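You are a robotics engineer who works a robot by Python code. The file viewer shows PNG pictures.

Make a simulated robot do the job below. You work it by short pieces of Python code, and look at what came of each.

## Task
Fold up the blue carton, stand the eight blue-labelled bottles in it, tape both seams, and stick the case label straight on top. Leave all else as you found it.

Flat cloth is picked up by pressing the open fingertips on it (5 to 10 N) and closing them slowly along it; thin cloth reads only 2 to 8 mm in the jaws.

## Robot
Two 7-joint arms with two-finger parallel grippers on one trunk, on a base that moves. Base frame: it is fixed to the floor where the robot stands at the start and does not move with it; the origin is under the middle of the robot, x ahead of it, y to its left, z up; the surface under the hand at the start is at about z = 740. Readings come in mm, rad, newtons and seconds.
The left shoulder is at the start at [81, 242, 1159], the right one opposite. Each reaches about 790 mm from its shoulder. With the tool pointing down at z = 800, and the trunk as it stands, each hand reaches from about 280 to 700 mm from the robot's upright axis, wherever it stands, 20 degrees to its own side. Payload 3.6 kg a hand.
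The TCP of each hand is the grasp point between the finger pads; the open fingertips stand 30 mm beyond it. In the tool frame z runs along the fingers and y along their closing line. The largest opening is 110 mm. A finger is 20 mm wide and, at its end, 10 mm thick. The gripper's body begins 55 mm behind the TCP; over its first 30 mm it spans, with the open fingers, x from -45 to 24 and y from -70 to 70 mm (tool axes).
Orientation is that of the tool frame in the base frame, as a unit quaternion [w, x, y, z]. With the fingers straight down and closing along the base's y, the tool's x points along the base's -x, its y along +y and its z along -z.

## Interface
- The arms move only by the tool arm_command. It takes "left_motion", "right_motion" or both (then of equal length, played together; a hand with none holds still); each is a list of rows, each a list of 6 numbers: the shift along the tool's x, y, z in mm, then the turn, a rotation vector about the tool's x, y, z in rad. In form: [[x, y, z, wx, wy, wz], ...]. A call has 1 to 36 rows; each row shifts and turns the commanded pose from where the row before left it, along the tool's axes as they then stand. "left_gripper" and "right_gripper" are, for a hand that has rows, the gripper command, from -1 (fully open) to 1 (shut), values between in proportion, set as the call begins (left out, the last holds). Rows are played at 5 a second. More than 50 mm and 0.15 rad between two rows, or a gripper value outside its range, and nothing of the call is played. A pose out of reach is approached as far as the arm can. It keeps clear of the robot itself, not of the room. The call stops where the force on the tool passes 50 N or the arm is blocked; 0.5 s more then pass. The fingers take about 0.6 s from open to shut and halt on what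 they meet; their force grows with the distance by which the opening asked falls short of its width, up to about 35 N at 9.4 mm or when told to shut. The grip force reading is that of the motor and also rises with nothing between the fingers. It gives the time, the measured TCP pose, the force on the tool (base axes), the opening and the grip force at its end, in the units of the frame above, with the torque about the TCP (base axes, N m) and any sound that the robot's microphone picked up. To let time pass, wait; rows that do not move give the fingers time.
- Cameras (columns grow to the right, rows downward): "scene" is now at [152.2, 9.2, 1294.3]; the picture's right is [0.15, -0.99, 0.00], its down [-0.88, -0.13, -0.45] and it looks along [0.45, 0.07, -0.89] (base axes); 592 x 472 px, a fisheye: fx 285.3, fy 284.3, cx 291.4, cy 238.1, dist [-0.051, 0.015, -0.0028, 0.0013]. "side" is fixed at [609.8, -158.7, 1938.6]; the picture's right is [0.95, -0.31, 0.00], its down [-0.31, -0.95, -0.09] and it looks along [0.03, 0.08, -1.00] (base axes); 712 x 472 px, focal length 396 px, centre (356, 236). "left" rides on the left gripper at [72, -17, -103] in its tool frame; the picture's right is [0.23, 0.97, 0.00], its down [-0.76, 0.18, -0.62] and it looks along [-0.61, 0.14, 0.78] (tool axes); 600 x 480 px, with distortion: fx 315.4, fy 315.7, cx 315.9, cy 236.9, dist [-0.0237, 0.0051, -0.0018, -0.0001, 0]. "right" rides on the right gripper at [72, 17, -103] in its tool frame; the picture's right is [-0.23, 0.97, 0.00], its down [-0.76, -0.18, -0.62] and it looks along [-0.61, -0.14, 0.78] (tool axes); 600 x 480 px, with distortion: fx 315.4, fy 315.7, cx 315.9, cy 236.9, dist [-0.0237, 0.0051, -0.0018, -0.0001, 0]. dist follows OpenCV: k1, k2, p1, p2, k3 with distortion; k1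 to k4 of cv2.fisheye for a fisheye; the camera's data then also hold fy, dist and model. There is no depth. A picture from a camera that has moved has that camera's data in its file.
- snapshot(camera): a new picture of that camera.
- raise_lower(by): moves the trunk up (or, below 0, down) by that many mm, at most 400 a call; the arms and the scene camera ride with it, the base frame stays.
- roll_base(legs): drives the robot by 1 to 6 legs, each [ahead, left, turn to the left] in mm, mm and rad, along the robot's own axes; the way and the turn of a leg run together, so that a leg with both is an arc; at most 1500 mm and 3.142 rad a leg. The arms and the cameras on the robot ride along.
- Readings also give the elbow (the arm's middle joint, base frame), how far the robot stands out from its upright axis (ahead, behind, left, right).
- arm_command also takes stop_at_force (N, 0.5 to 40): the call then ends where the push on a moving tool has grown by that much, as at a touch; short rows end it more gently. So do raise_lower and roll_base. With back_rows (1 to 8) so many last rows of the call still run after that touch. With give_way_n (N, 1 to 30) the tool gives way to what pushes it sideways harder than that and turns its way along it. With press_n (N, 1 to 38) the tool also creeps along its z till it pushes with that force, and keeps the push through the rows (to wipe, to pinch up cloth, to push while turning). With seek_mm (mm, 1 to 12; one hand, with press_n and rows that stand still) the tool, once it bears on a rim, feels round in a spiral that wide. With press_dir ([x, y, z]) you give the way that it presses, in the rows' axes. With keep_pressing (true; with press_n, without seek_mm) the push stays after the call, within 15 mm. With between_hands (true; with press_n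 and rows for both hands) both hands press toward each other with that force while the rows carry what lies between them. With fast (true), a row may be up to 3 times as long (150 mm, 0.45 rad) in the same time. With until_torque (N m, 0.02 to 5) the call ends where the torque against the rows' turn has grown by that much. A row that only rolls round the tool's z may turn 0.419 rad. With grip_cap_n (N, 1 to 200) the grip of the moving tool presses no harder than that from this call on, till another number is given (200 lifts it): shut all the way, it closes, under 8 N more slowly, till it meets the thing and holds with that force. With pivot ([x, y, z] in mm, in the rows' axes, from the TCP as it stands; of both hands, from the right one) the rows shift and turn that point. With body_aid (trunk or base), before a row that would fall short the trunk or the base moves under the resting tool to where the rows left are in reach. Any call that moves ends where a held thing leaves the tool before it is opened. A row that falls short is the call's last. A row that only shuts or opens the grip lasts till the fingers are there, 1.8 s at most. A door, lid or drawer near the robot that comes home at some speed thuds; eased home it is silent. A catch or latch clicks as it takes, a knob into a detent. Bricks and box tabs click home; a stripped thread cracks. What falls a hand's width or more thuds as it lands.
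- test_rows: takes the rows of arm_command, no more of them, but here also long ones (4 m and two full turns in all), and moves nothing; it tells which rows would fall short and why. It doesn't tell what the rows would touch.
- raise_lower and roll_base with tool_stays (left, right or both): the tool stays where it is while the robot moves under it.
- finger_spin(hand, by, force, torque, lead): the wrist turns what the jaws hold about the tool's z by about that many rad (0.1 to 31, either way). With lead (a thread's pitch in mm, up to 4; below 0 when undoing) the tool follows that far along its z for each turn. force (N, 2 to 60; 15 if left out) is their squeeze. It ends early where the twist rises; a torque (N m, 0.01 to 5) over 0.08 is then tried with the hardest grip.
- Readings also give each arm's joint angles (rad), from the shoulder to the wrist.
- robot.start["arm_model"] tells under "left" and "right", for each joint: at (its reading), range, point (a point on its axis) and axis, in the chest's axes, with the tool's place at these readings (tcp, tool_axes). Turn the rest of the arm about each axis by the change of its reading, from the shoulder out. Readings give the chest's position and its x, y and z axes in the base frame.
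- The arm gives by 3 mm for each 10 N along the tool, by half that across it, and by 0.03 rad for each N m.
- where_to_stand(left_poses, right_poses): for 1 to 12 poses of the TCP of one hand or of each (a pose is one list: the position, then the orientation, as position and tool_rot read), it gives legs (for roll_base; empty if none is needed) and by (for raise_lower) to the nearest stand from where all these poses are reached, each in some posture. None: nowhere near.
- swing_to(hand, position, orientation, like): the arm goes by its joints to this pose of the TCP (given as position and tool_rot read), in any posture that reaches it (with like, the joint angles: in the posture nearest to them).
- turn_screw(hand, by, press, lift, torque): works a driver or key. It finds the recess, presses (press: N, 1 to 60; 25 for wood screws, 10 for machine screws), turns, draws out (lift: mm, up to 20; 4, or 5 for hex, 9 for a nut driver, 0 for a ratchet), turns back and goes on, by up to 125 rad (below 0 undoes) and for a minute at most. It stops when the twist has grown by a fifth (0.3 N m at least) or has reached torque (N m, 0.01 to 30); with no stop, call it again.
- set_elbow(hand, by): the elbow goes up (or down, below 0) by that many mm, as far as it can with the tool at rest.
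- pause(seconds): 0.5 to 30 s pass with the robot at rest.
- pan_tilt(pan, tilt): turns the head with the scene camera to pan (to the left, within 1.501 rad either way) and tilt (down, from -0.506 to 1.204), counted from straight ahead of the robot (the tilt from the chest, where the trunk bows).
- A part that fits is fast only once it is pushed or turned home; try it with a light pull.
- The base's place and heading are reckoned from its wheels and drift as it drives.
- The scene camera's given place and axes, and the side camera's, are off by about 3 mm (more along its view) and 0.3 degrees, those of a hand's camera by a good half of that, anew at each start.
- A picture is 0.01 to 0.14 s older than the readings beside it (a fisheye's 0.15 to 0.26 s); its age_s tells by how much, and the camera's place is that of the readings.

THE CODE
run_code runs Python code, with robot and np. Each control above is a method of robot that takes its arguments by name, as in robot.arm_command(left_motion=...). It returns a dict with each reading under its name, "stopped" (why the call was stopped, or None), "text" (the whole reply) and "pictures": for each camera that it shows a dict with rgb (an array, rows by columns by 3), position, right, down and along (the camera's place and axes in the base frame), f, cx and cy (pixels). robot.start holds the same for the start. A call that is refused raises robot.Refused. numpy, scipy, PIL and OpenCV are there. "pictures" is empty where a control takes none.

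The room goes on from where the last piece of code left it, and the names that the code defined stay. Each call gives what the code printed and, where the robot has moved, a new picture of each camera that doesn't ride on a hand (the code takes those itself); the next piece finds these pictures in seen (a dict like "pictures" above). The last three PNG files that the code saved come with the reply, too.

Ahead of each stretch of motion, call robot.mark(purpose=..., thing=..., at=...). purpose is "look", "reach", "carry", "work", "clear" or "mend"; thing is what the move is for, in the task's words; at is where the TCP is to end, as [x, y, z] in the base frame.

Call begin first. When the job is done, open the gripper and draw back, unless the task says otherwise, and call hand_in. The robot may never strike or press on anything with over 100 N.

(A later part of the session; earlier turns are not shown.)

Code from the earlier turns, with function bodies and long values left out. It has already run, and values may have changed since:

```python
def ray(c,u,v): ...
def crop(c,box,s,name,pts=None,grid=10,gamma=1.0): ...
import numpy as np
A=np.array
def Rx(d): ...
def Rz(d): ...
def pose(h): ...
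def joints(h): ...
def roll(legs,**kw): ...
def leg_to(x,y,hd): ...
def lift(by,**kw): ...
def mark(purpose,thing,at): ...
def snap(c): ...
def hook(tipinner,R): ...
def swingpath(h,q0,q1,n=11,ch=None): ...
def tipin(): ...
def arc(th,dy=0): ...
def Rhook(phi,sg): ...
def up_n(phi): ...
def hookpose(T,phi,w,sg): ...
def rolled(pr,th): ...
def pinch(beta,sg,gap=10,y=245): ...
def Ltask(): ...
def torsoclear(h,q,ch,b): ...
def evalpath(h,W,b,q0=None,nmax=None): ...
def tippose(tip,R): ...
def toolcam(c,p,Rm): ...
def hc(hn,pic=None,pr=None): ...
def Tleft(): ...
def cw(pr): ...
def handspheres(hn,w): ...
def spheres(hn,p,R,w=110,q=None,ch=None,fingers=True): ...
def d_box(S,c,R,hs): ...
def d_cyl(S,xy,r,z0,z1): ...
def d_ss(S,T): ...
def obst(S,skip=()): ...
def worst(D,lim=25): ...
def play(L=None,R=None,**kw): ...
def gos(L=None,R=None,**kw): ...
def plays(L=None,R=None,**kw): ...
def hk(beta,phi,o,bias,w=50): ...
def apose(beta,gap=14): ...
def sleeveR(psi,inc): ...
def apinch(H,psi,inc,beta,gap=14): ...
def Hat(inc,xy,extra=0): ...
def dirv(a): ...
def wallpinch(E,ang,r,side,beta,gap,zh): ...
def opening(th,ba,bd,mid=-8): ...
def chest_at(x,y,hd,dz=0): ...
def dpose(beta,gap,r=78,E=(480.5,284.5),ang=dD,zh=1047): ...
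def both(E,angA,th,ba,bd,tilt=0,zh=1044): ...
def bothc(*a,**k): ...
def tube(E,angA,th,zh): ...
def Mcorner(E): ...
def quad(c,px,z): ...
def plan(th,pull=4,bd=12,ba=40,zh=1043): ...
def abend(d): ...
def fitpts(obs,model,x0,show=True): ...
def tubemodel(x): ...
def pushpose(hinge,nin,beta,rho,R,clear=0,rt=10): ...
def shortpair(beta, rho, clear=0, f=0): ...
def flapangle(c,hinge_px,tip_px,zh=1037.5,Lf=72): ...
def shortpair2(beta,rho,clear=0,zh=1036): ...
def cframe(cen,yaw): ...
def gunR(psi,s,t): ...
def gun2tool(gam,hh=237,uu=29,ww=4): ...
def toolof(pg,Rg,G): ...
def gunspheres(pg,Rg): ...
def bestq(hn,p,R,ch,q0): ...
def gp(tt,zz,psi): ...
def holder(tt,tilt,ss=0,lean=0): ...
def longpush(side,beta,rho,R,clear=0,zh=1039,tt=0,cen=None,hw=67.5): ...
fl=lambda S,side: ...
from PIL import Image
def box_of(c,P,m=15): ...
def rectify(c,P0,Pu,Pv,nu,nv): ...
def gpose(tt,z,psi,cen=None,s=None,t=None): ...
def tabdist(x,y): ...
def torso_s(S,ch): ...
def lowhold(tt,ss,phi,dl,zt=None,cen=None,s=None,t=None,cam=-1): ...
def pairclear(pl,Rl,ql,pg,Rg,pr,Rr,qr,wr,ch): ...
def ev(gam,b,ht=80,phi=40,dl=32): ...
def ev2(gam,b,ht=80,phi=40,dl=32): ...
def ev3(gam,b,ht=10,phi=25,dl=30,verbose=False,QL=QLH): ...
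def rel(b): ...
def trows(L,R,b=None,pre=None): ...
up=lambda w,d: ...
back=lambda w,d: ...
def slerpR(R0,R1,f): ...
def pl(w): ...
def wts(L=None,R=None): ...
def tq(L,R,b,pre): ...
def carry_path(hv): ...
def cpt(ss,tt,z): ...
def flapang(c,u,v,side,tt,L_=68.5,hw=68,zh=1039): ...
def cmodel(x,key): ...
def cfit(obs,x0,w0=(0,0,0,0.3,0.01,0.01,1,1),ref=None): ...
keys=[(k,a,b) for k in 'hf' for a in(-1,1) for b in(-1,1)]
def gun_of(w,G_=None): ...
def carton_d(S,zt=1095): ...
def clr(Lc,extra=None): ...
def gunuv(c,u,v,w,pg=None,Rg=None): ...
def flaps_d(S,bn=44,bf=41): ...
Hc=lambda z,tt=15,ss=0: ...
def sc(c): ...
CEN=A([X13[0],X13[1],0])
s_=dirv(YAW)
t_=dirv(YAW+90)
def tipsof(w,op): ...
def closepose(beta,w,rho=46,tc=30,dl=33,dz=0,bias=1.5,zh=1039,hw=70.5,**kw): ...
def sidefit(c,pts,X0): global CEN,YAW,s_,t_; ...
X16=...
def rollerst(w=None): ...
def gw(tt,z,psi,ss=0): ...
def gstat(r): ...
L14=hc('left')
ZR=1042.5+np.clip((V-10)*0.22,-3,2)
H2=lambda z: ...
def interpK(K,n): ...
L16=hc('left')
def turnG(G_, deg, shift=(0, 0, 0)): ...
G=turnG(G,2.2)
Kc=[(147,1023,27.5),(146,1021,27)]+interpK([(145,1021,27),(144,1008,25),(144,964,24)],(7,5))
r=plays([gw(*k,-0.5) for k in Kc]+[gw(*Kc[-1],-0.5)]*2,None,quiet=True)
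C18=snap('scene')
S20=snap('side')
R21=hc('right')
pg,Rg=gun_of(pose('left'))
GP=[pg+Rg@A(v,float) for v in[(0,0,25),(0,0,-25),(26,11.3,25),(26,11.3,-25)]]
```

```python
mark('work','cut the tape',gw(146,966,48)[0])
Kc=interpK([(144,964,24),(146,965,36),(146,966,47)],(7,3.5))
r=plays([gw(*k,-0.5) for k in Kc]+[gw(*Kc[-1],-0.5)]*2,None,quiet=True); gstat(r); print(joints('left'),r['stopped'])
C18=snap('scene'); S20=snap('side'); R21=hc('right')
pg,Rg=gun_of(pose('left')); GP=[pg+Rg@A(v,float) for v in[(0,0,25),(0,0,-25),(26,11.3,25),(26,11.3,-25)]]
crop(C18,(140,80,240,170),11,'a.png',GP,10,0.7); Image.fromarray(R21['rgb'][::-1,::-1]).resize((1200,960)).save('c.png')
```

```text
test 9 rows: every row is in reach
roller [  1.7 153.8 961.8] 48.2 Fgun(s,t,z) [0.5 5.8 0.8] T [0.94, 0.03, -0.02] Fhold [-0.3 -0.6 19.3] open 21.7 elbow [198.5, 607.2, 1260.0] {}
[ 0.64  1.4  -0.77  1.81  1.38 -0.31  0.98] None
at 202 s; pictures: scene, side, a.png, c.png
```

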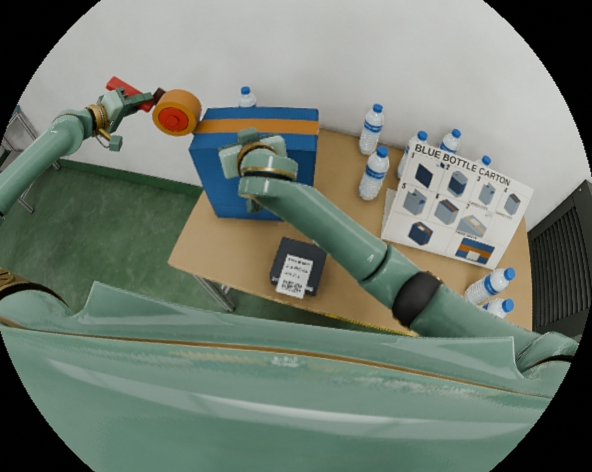

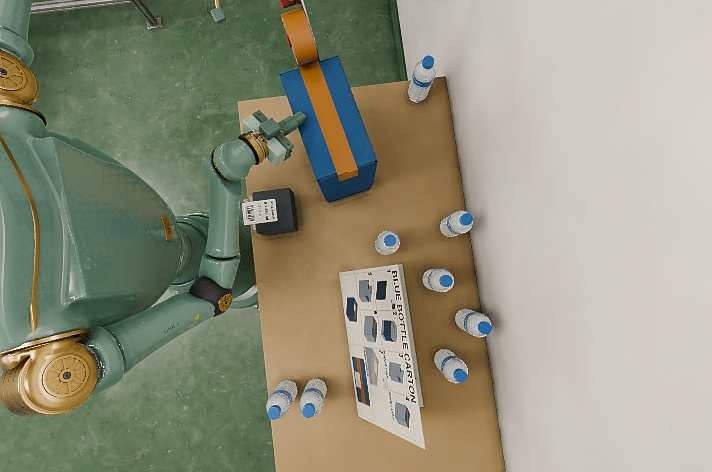

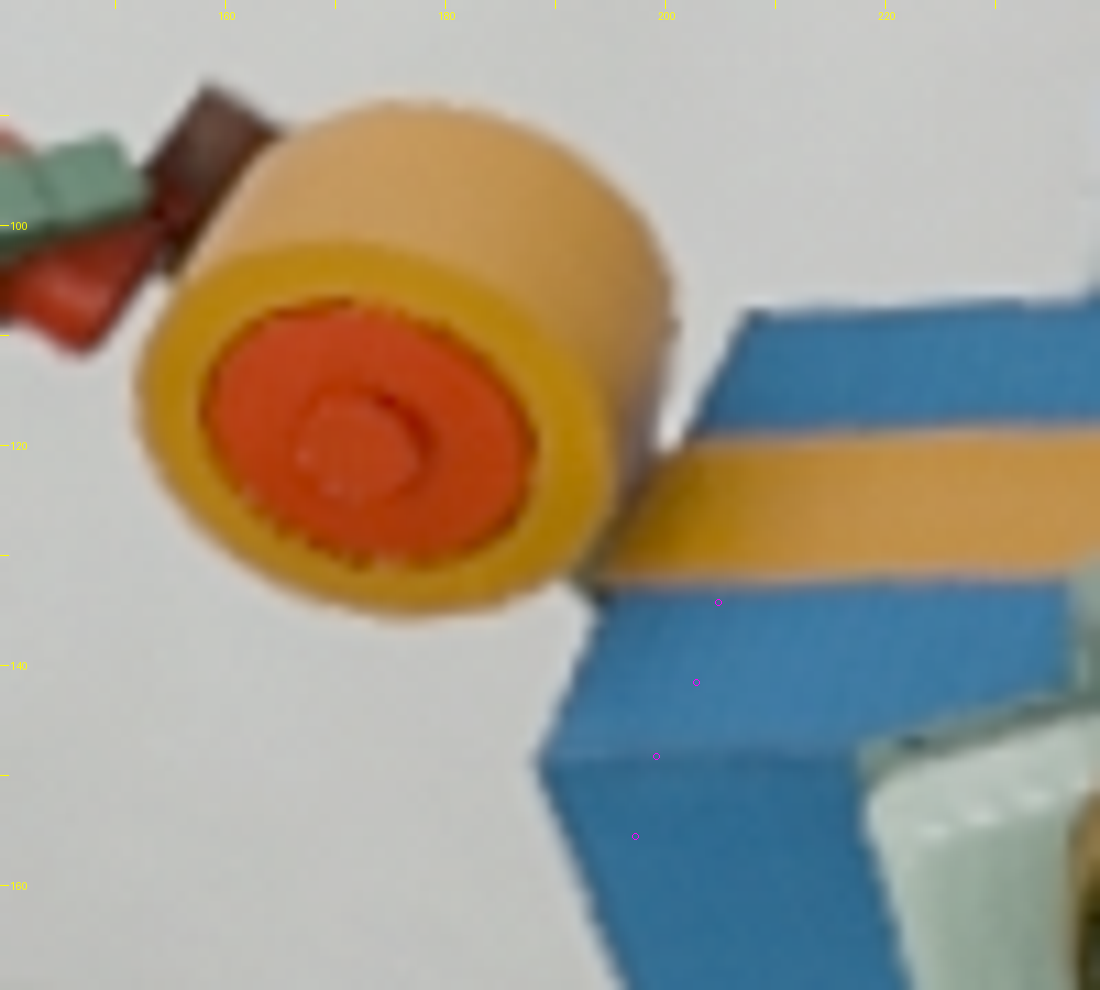

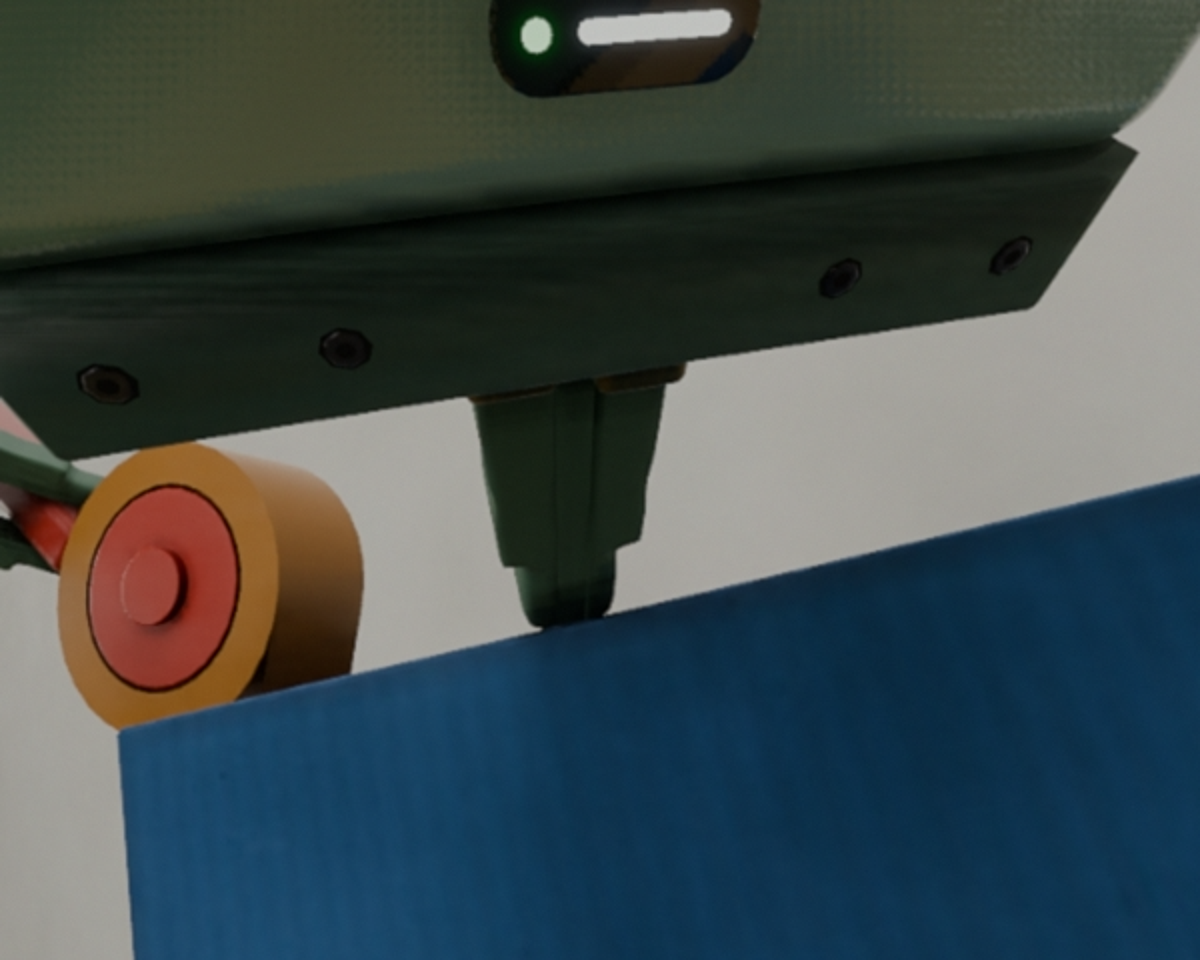

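```python
def gb(tb,zb,psi,ss=-0.5):
    a=np.radians(psi); return gw(tb+26*np.sin(a)-11.3*np.cos(a),zb-26*np.cos(a)-11.3*np.sin(a),psi,ss)
tb0=146-26*np.sin(np.radians(47))+11.3*np.cos(np.radians(47)); zb0=966+26*np.cos(np.radians(47))+11.3*np.sin(np.radians(47)); print(tb0,zb0)
Lp=[gb(tb0-0.5*i,zb0+0.5*i,47+1.75*i) for i in range(1,5)]
r=plays(Lp+[Lp[-1]]*2,None,quiet=True); gstat(r)
C18=snap('scene'); crop(C18,(140,80,240,170),11,'a.png',None,10,0.7)
```

```text
134.6913852266078 991.9962541899216
test 6 rows: every row is in reach
roller [  1.8 155.7 966.4] 55.6 Fgun(s,t,z) [-0.4  7.9  1.8] T [1.07, 0.09, -0.07] Fhold [-0.1 -0.4 19.3] open 21.8 elbow [214.4, 604.6, 1259.3] {}
at 203 s; pictures: scene, side, a.png
```

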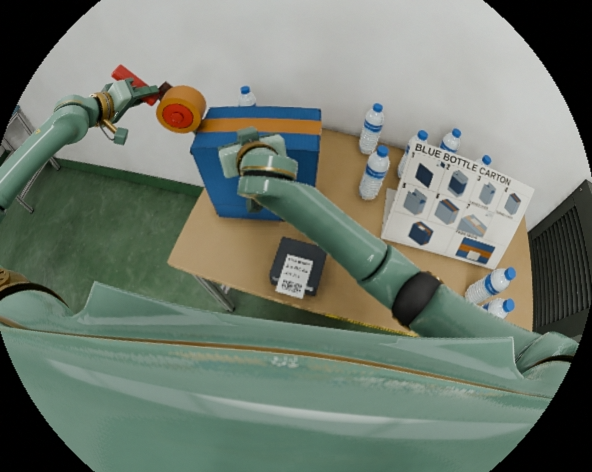

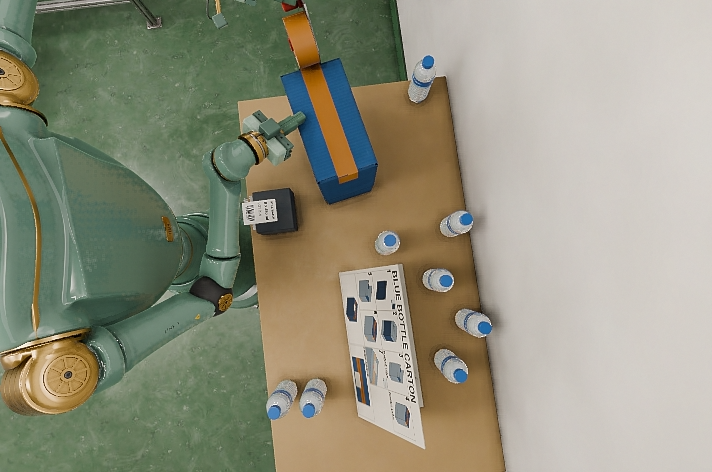

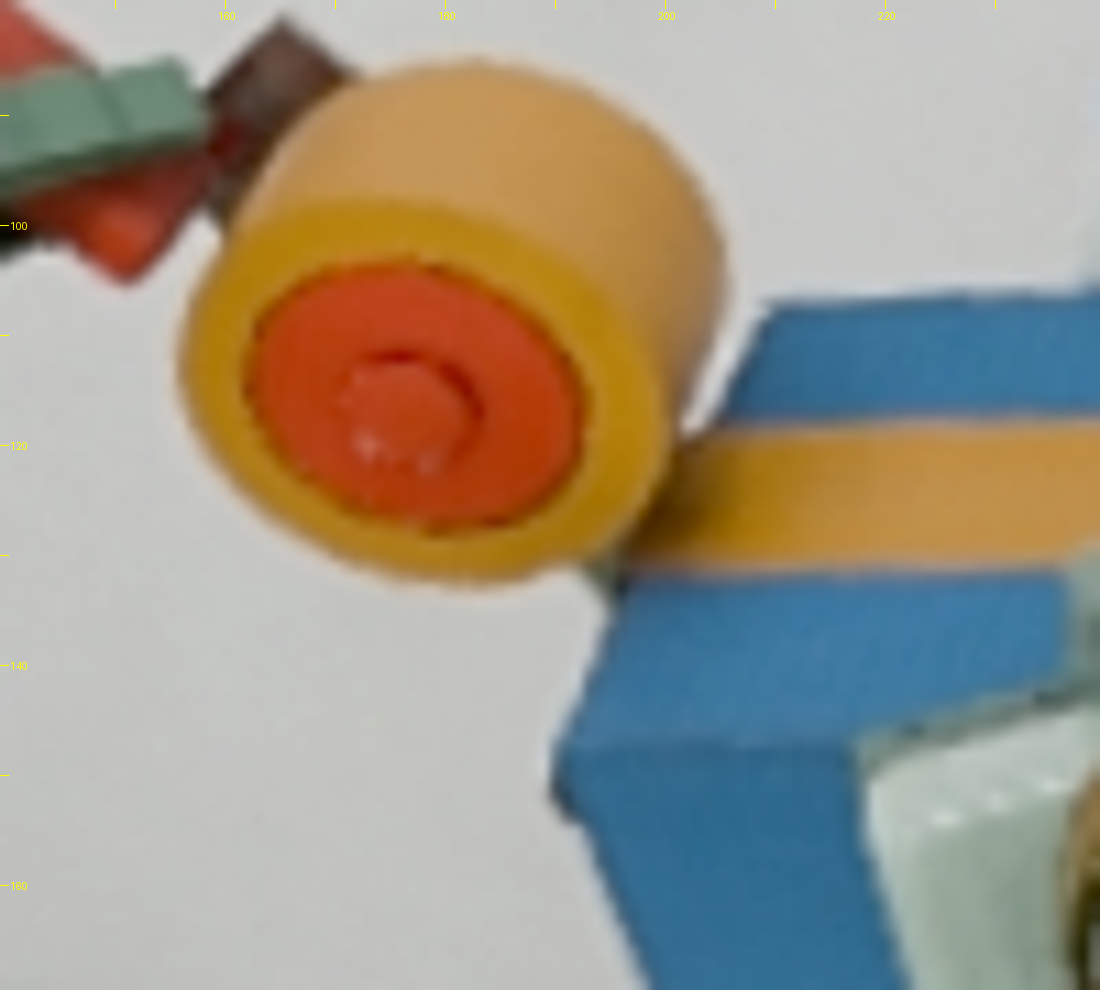

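```python
mark('clear','tape gun',gw(200,975,45)[0])
Kc=interpK([(149.5,970,54),(160,970,50),(200,975,45)],(8,3.5))
r=plays([gw(*k,-0.5) for k in Kc]+[gw(*Kc[-1],-0.5)]*2,None,quiet=True); gstat(r)
C19=snap('scene'); S21=snap('side'); R22=hc('right')
pg,Rg=gun_of(pose('left')); GP=[pg+Rg@A(v,float) for v in[(0,0,25),(0,0,-25),(26,11.3,25),(26,11.3,-25)]]
crop(C19,(130,90,230,180),11,'a.png',GP,10,0.7); crop(sc(S21),(270,20,360,100),12,'b.png',GP,10,0.7)
```

```text
test 9 rows: every row is in reach
roller [  1.2 199.4 973.2] 44.9 Fgun(s,t,z) [-0.1 -0.1 -0.2] T [0.29, 0.06, -0.01] Fhold [ 0.3 -0.3 19.3] open 21.7 elbow [189.8, 614.7, 1268.6] {}
at 206 s; pictures: scene, side, a.png, b.png
```

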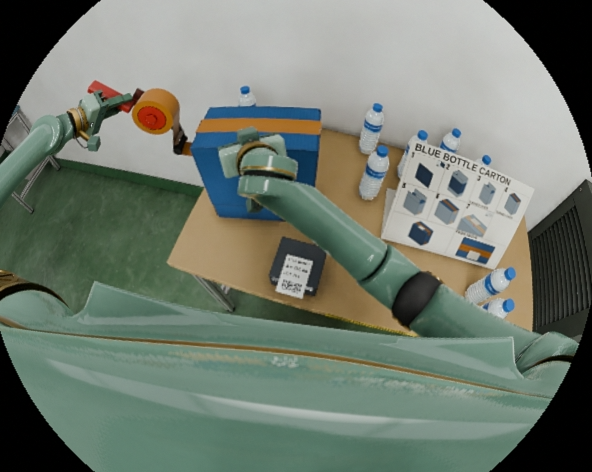

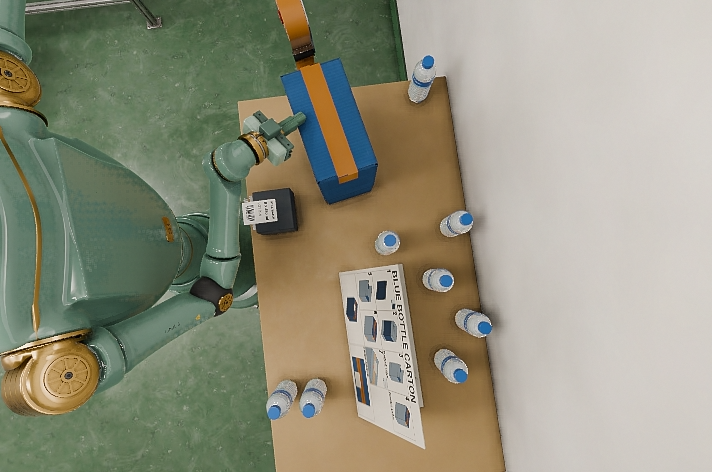

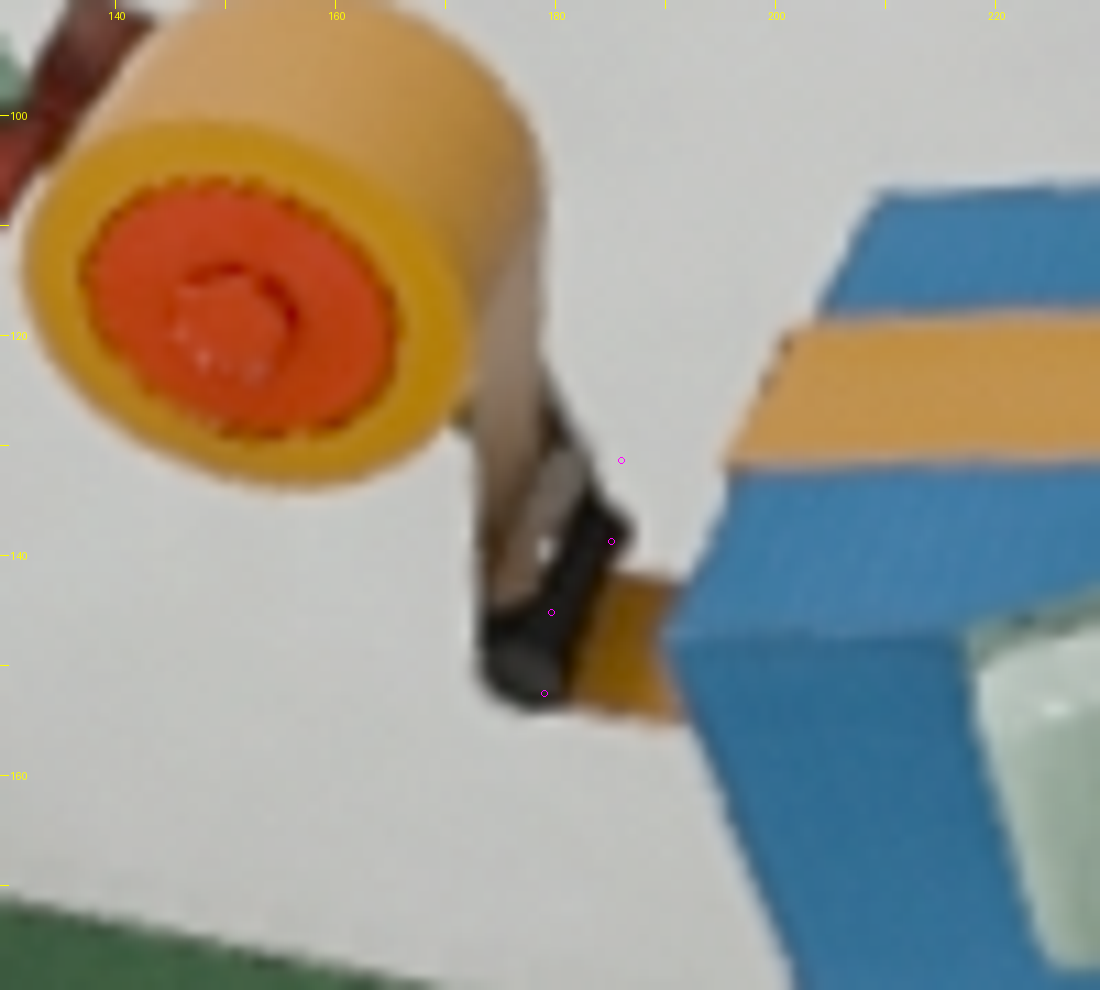

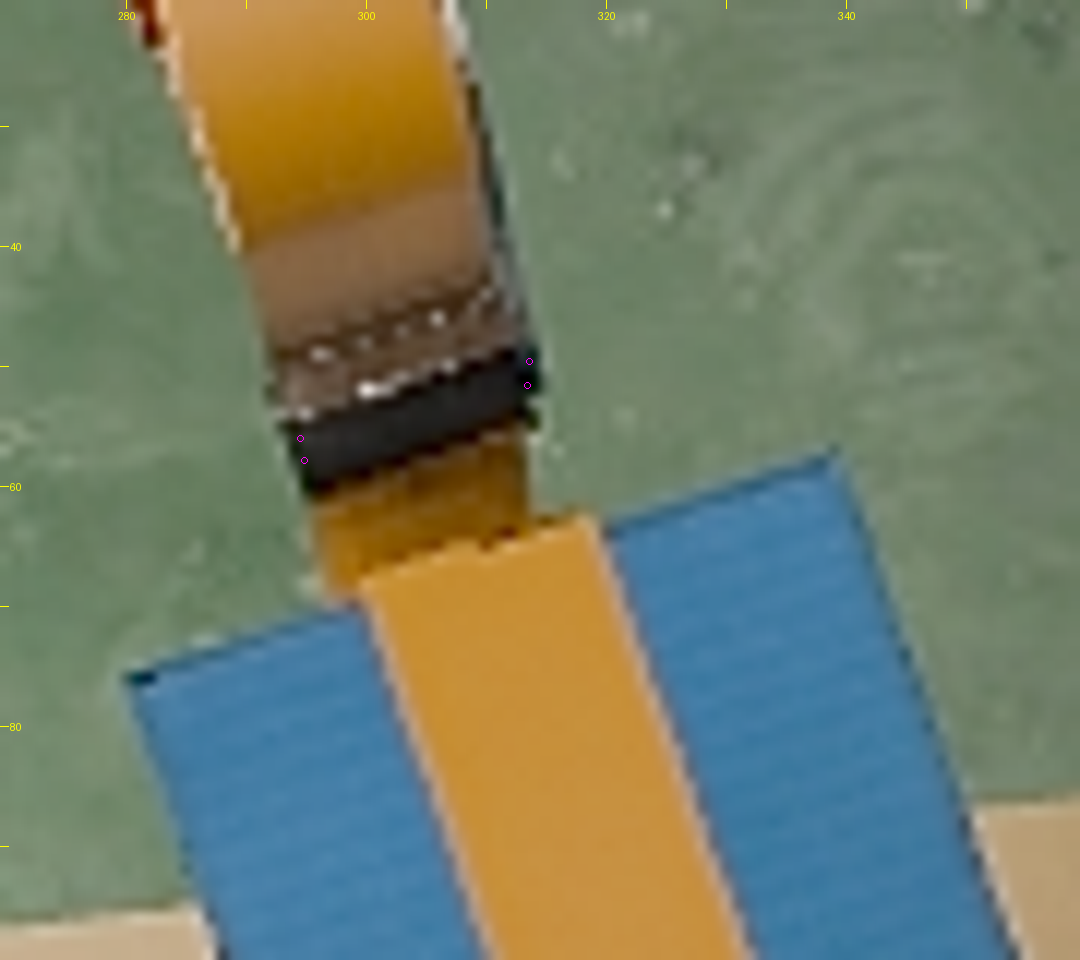

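```python
X21=sidefit(S21,{('h',1,-1):(378.5,163.5),('h',1,1):(339.5,57),('h',-1,1):(280,75.7)},X16)
def ons(c,u,v,ss):
    d=ray(c,u,v); d=d[1] if isinstance(d,tuple) else d
    o=A(c['position'])-CEN; k=(ss-o@s_)/(d@s_); p=o+k*d; return A([p@t_,p[2]]).round(1)
pg,Rg=gun_of(pose('left')); print(rollerst())
for ss in(-22,-26,-30):
    print(ss,'roller face',ons(C19,177,150.3,ss),'span near edge',ons(C19,181.8,154,ss),ons(C19,192,155.3,ss),'far edge',ons(C19,185,141.5,ss+48),ons(C19,191.3,142.5,ss+48))
crop(sc(S21),(270,40,400,215),6,'b.png',[cmodel(X21,k) for k in keys],10,0.7)
Image.fromarray(R22['rgb'][::-1,::-1]).resize((1200,960)).save('c.png')
```

```text
[655.1 192.1   1.7  -2.2  90.6  88.4  73.2 135. ]
[[-0.2 -0.1  0.3]
 [-0.7  0.8 -0.1]]
(array([  0.6, 205.7, 973.2]), 44.9)
-22 roller face [210.2 979.4] span near edge [201.1 965.2] [174.3 959.3] far edge [209.  962.9] [191.9 958.2]
-26 roller face [207.4 983.5] span near edge [198.4 969.4] [171.8 963.6] far edge [206.5 966.8] [189.5 962.1]
-30 roller face [204.7 987.6] span near edge [195.7 973.6] [169.3 967.8] far edge [204.  970.6] [187.1 966. ]
at 206 s; pictures: b.png, c.png
```

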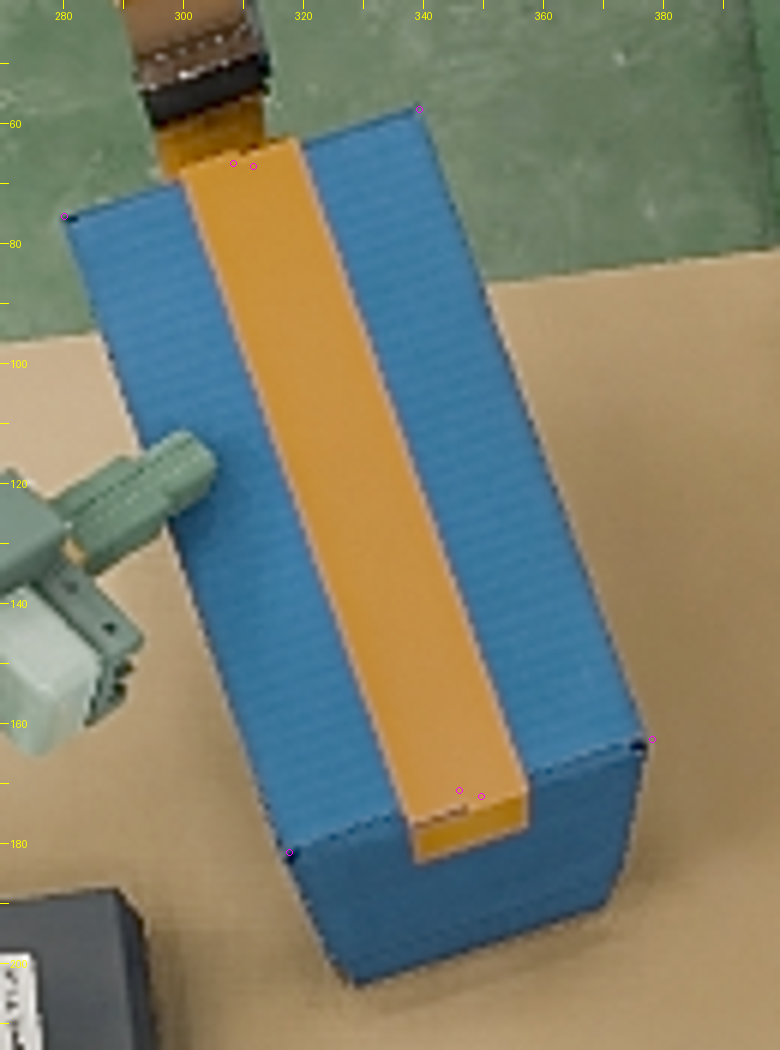

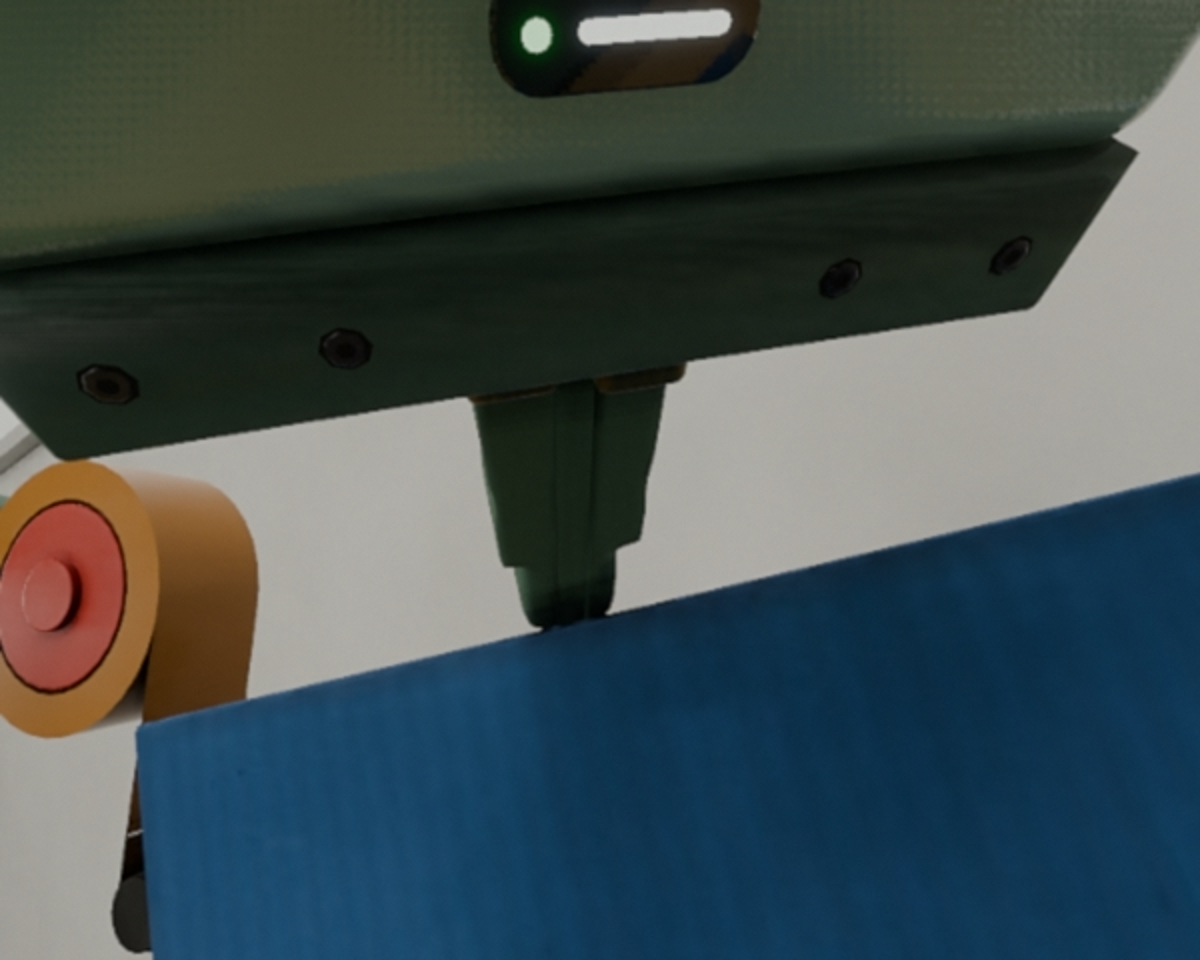

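```python
mark('work','cut the tape',gw(151.5,885,39)[0])
Kc=interpK([(205.7,973,45),(185,945,38),(160,920,35),(152.5,905,36),(151.5,895,38),(151.5,882,40)],(8,3.5))
r=plays([gw(*k,-1) for k in Kc]+[gw(*Kc[-1],-1)]*1,None,quiet=True); gstat(r)
C19=snap('scene'); S22=snap('side')
pg,Rg=gun_of(pose('left')); GP=[pg+Rg@A(v,float) for v in[(0,0,25),(0,0,-25),(26,11.3,25),(26,11.3,-25)]]
crop(C19,(130,100,230,200),10,'a.png',GP,10,0.7)
```

```text
test 15 rows: every row is in reach
roller [  0.2 151.1 882.5] 39.9 Fgun(s,t,z) [0.3 1.5 0.8] T [0.44, 0.04, -0.02] Fhold [-0.7 -0.6 19.8] open 21.7 elbow [200.9, 589.1, 1192.6] {}
at 209 s; pictures: scene, side, a.png
```

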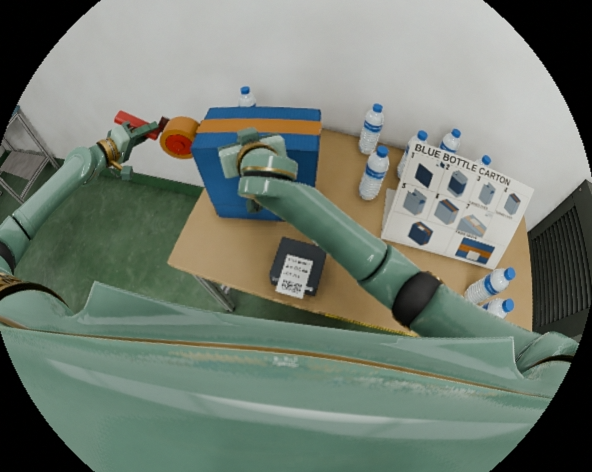

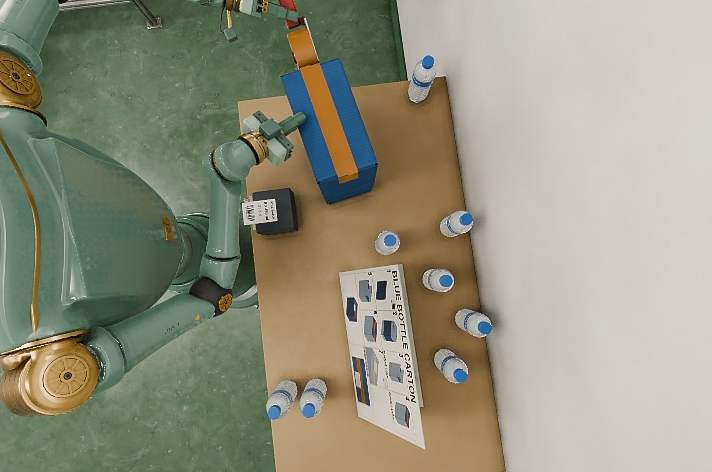

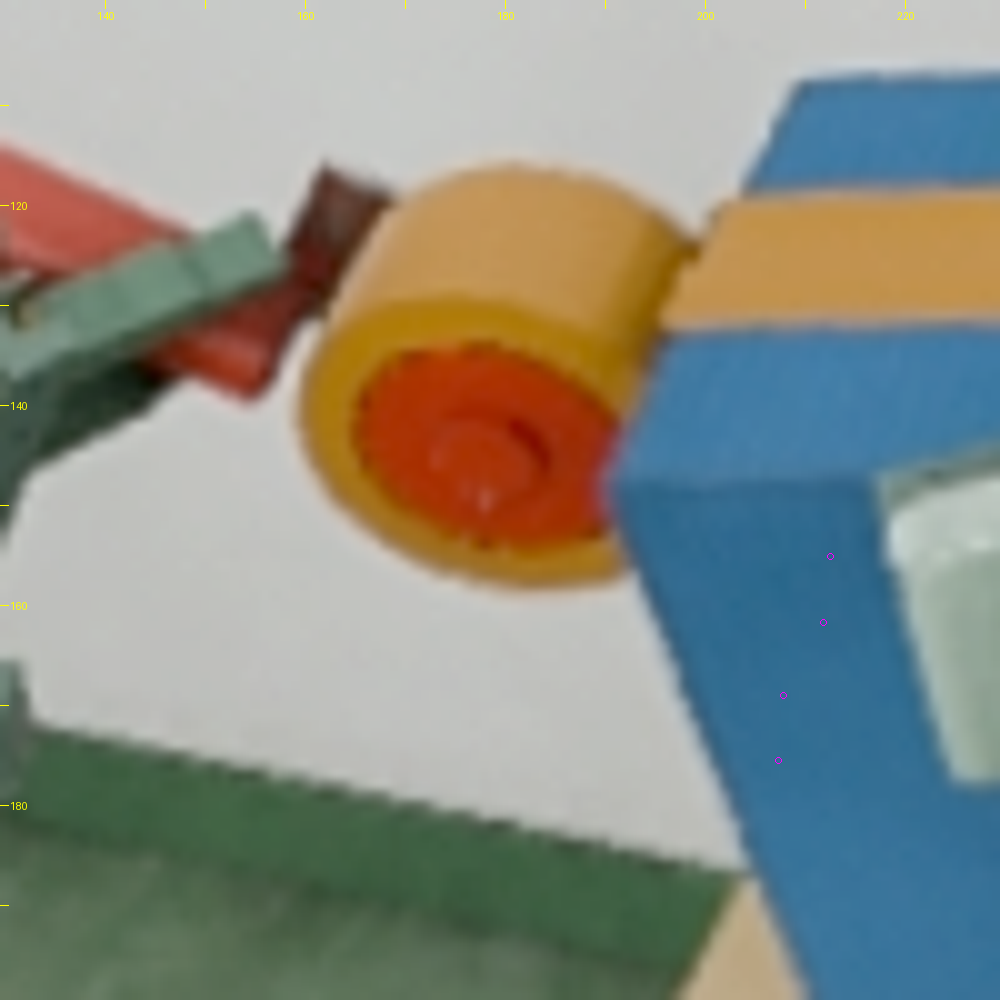

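```python
mark('look','tape on the end wall',gw(225,945,40)[0])
Kc=interpK([(151.5,882,40),(175,900,40),(225,945,40)],(12,3.5))
r=plays([gw(*k,-1) for k in Kc]+[gw(*Kc[-1],-1)]*0,None,quiet=True); gstat(r); print(r['left_force'])
C20=snap('scene'); S22=snap('side'); R23=hc('right')
pg,Rg=gun_of(pose('left')); GP=[pg+Rg@A(v,float) for v in[(0,0,25),(0,0,-25),(26,11.3,25),(26,11.3,-25)]]
crop(C20,(130,100,230,200),10,'a.png',GP,10,0.7); crop(sc(S22),(270,20,360,100),12,'b.png',GP,10,0.7)
Image.fromarray(R23['rgb'][::-1,::-1][200:,:250]).resize((1000,1120),Image.BICUBIC).save('c.png')
```

```text
test 9 rows: every row is in reach
roller [  2.1 223.4 943.2] 39.8 Fgun(s,t,z) [ 0.   0.9 -0.4] T [0.31, 0.08, 0.01] Fhold [ 0.8 -0.  19.2] open 21.7 elbow [187.7, 603.9, 1221.3] {}
[0.0, 0.9, -4.4]
at 211 s; pictures: scene, side, a.png, b.png, c.png
```

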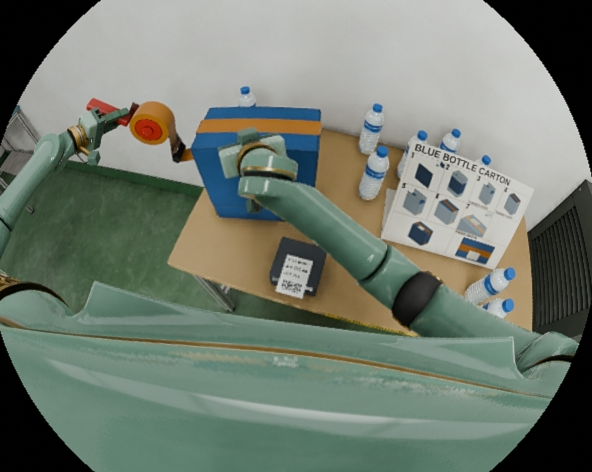

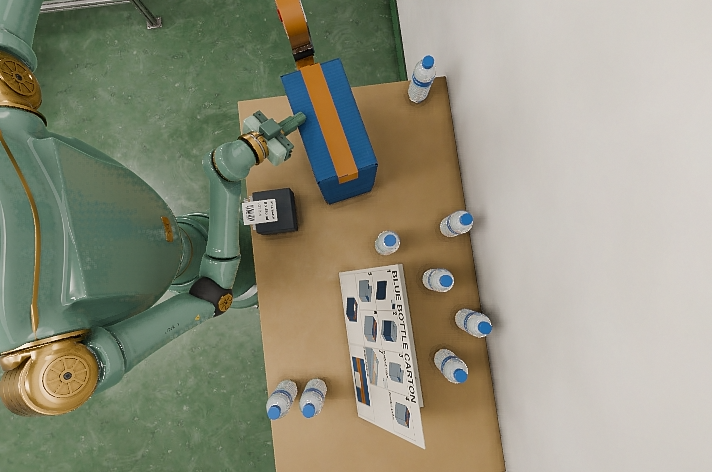

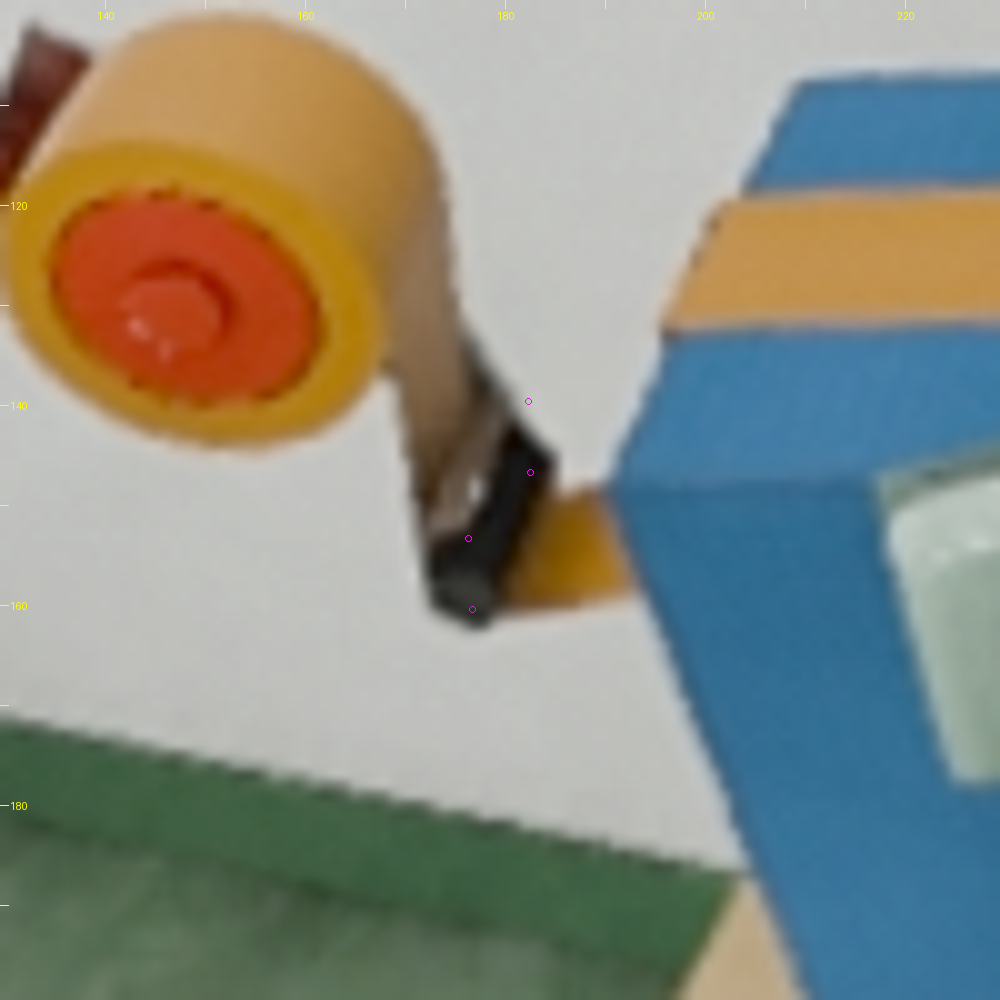

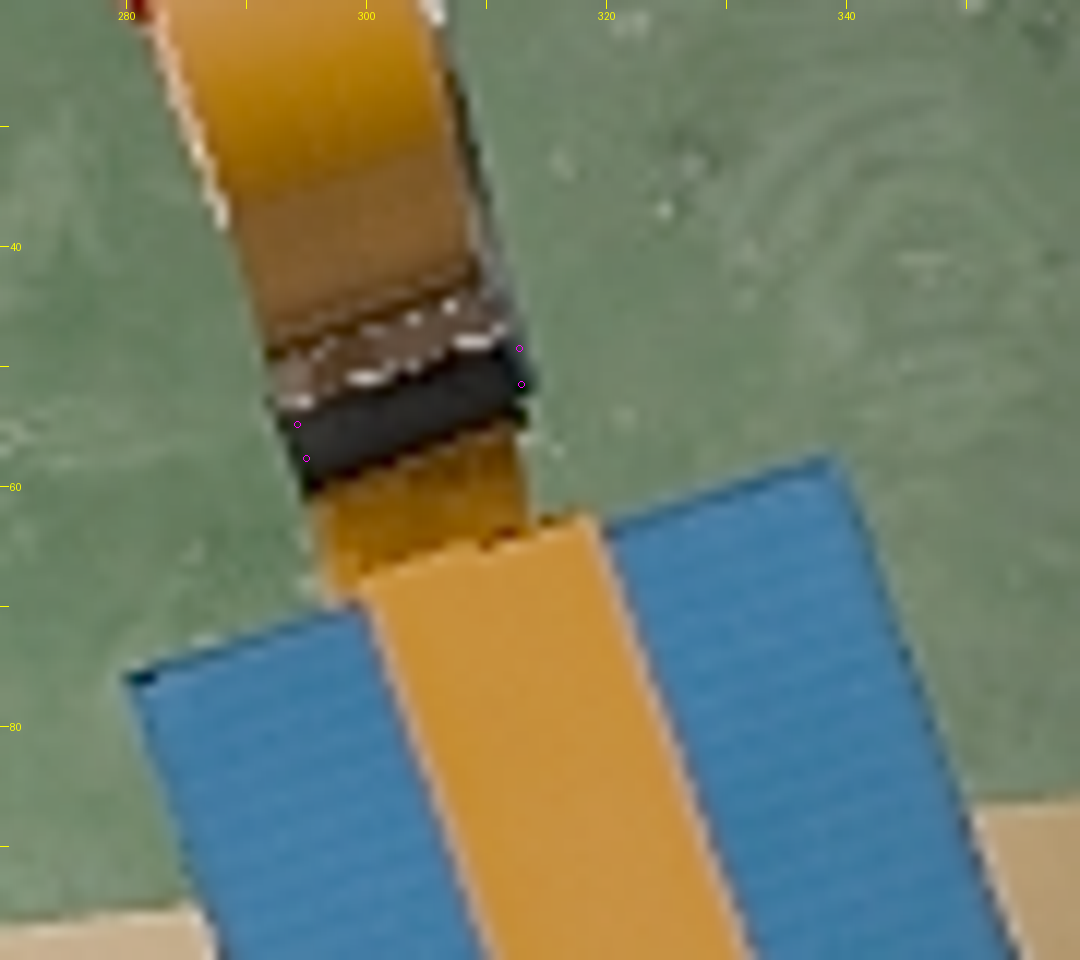

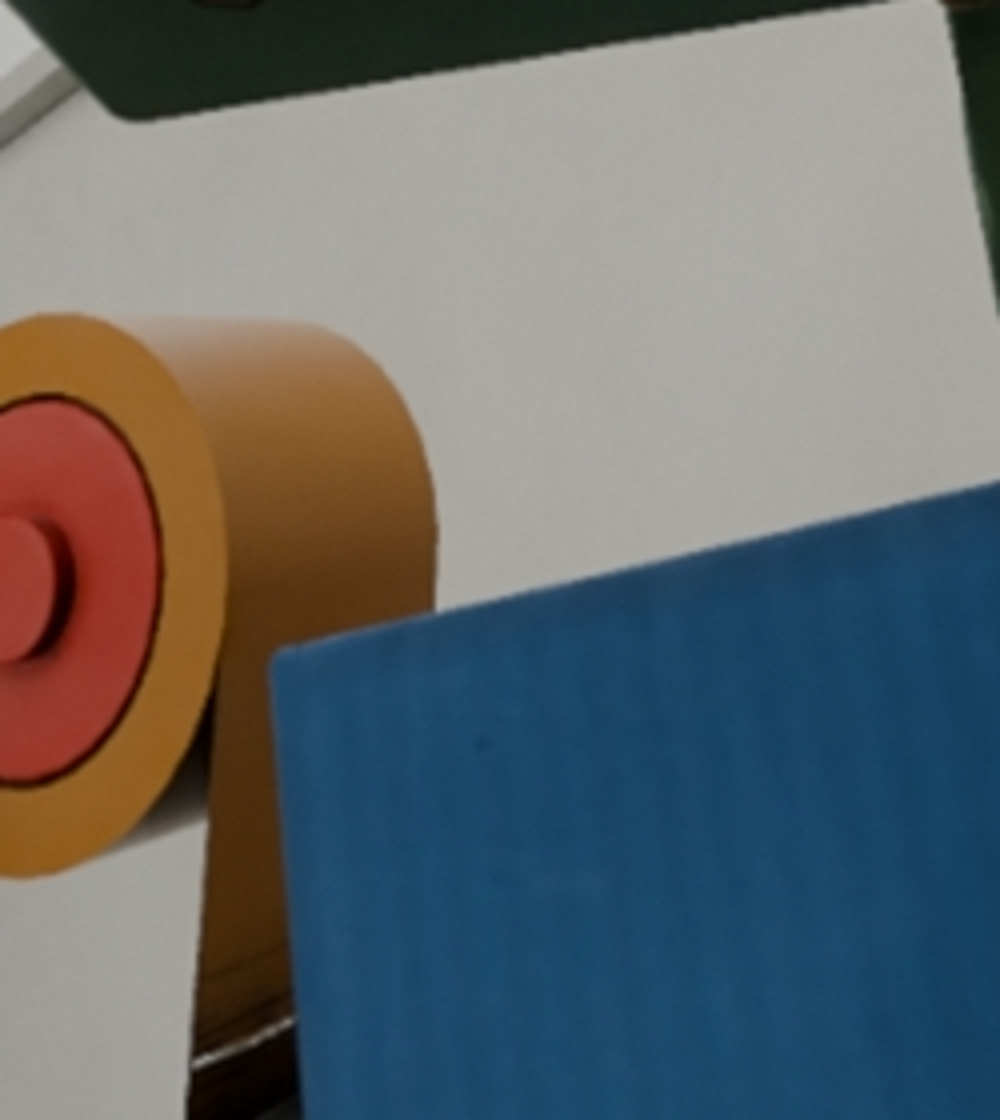

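```python
mark('mend','cut the tape',gw(144,1018,25)[0])
Kc=interpK([(225,945,40),(165,955,28),(150,957,25)],(14,4))+interpK([(150,957,25),(143.5,958,25),(143.5,1020,25)],(6,4))
r=plays([gw(*k,-1) for k in Kc]+[gw(*Kc[-1],-1)]*2,None,quiet=True); gstat(r)
Kc=interpK([(143.5,1020,25),(160,1020,25),(195,1020,25)],(10,4))
r=plays([gw(*k,-1) for k in Kc],None,quiet=True); gstat(r)
C20=snap('scene'); S22=snap('side')
pg,Rg=gun_of(pose('left')); GP=[pg+Rg@A(v,float) for v in[(0,0,25),(0,0,-25),(26,11.3,25),(26,11.3,-25)]]
crop(C20,(130,80,230,180),10,'a.png',GP,10,0.7); crop(sc(S22),(270,20,360,100),12,'b.png',GP,10,0.7)
```

```text
test 20 rows: every row is in reach
roller [  -0.5  149.6 1013.6] 26.8 Fgun(s,t,z) [ 0.6  6.5 -0.5] T [1.21, 0.04, 0.05] Fhold [-0.1  0.3 19.7] open 22.0 elbow [187.7, 600.8, 1214.3] {'heard': 'rip'}
test 6 rows: every row is in reach
roller [   1.   192.1 1019.5] 24.9 Fgun(s,t,z) [-0.1  0.  -0. ] T [0.34, 0.09, -0.01] Fhold [ 1.8  1.7 20. ] open 21.9 elbow [186.9, 588.6, 1189.0] {}
at 217 s; pictures: scene, side, a.png, b.png
```

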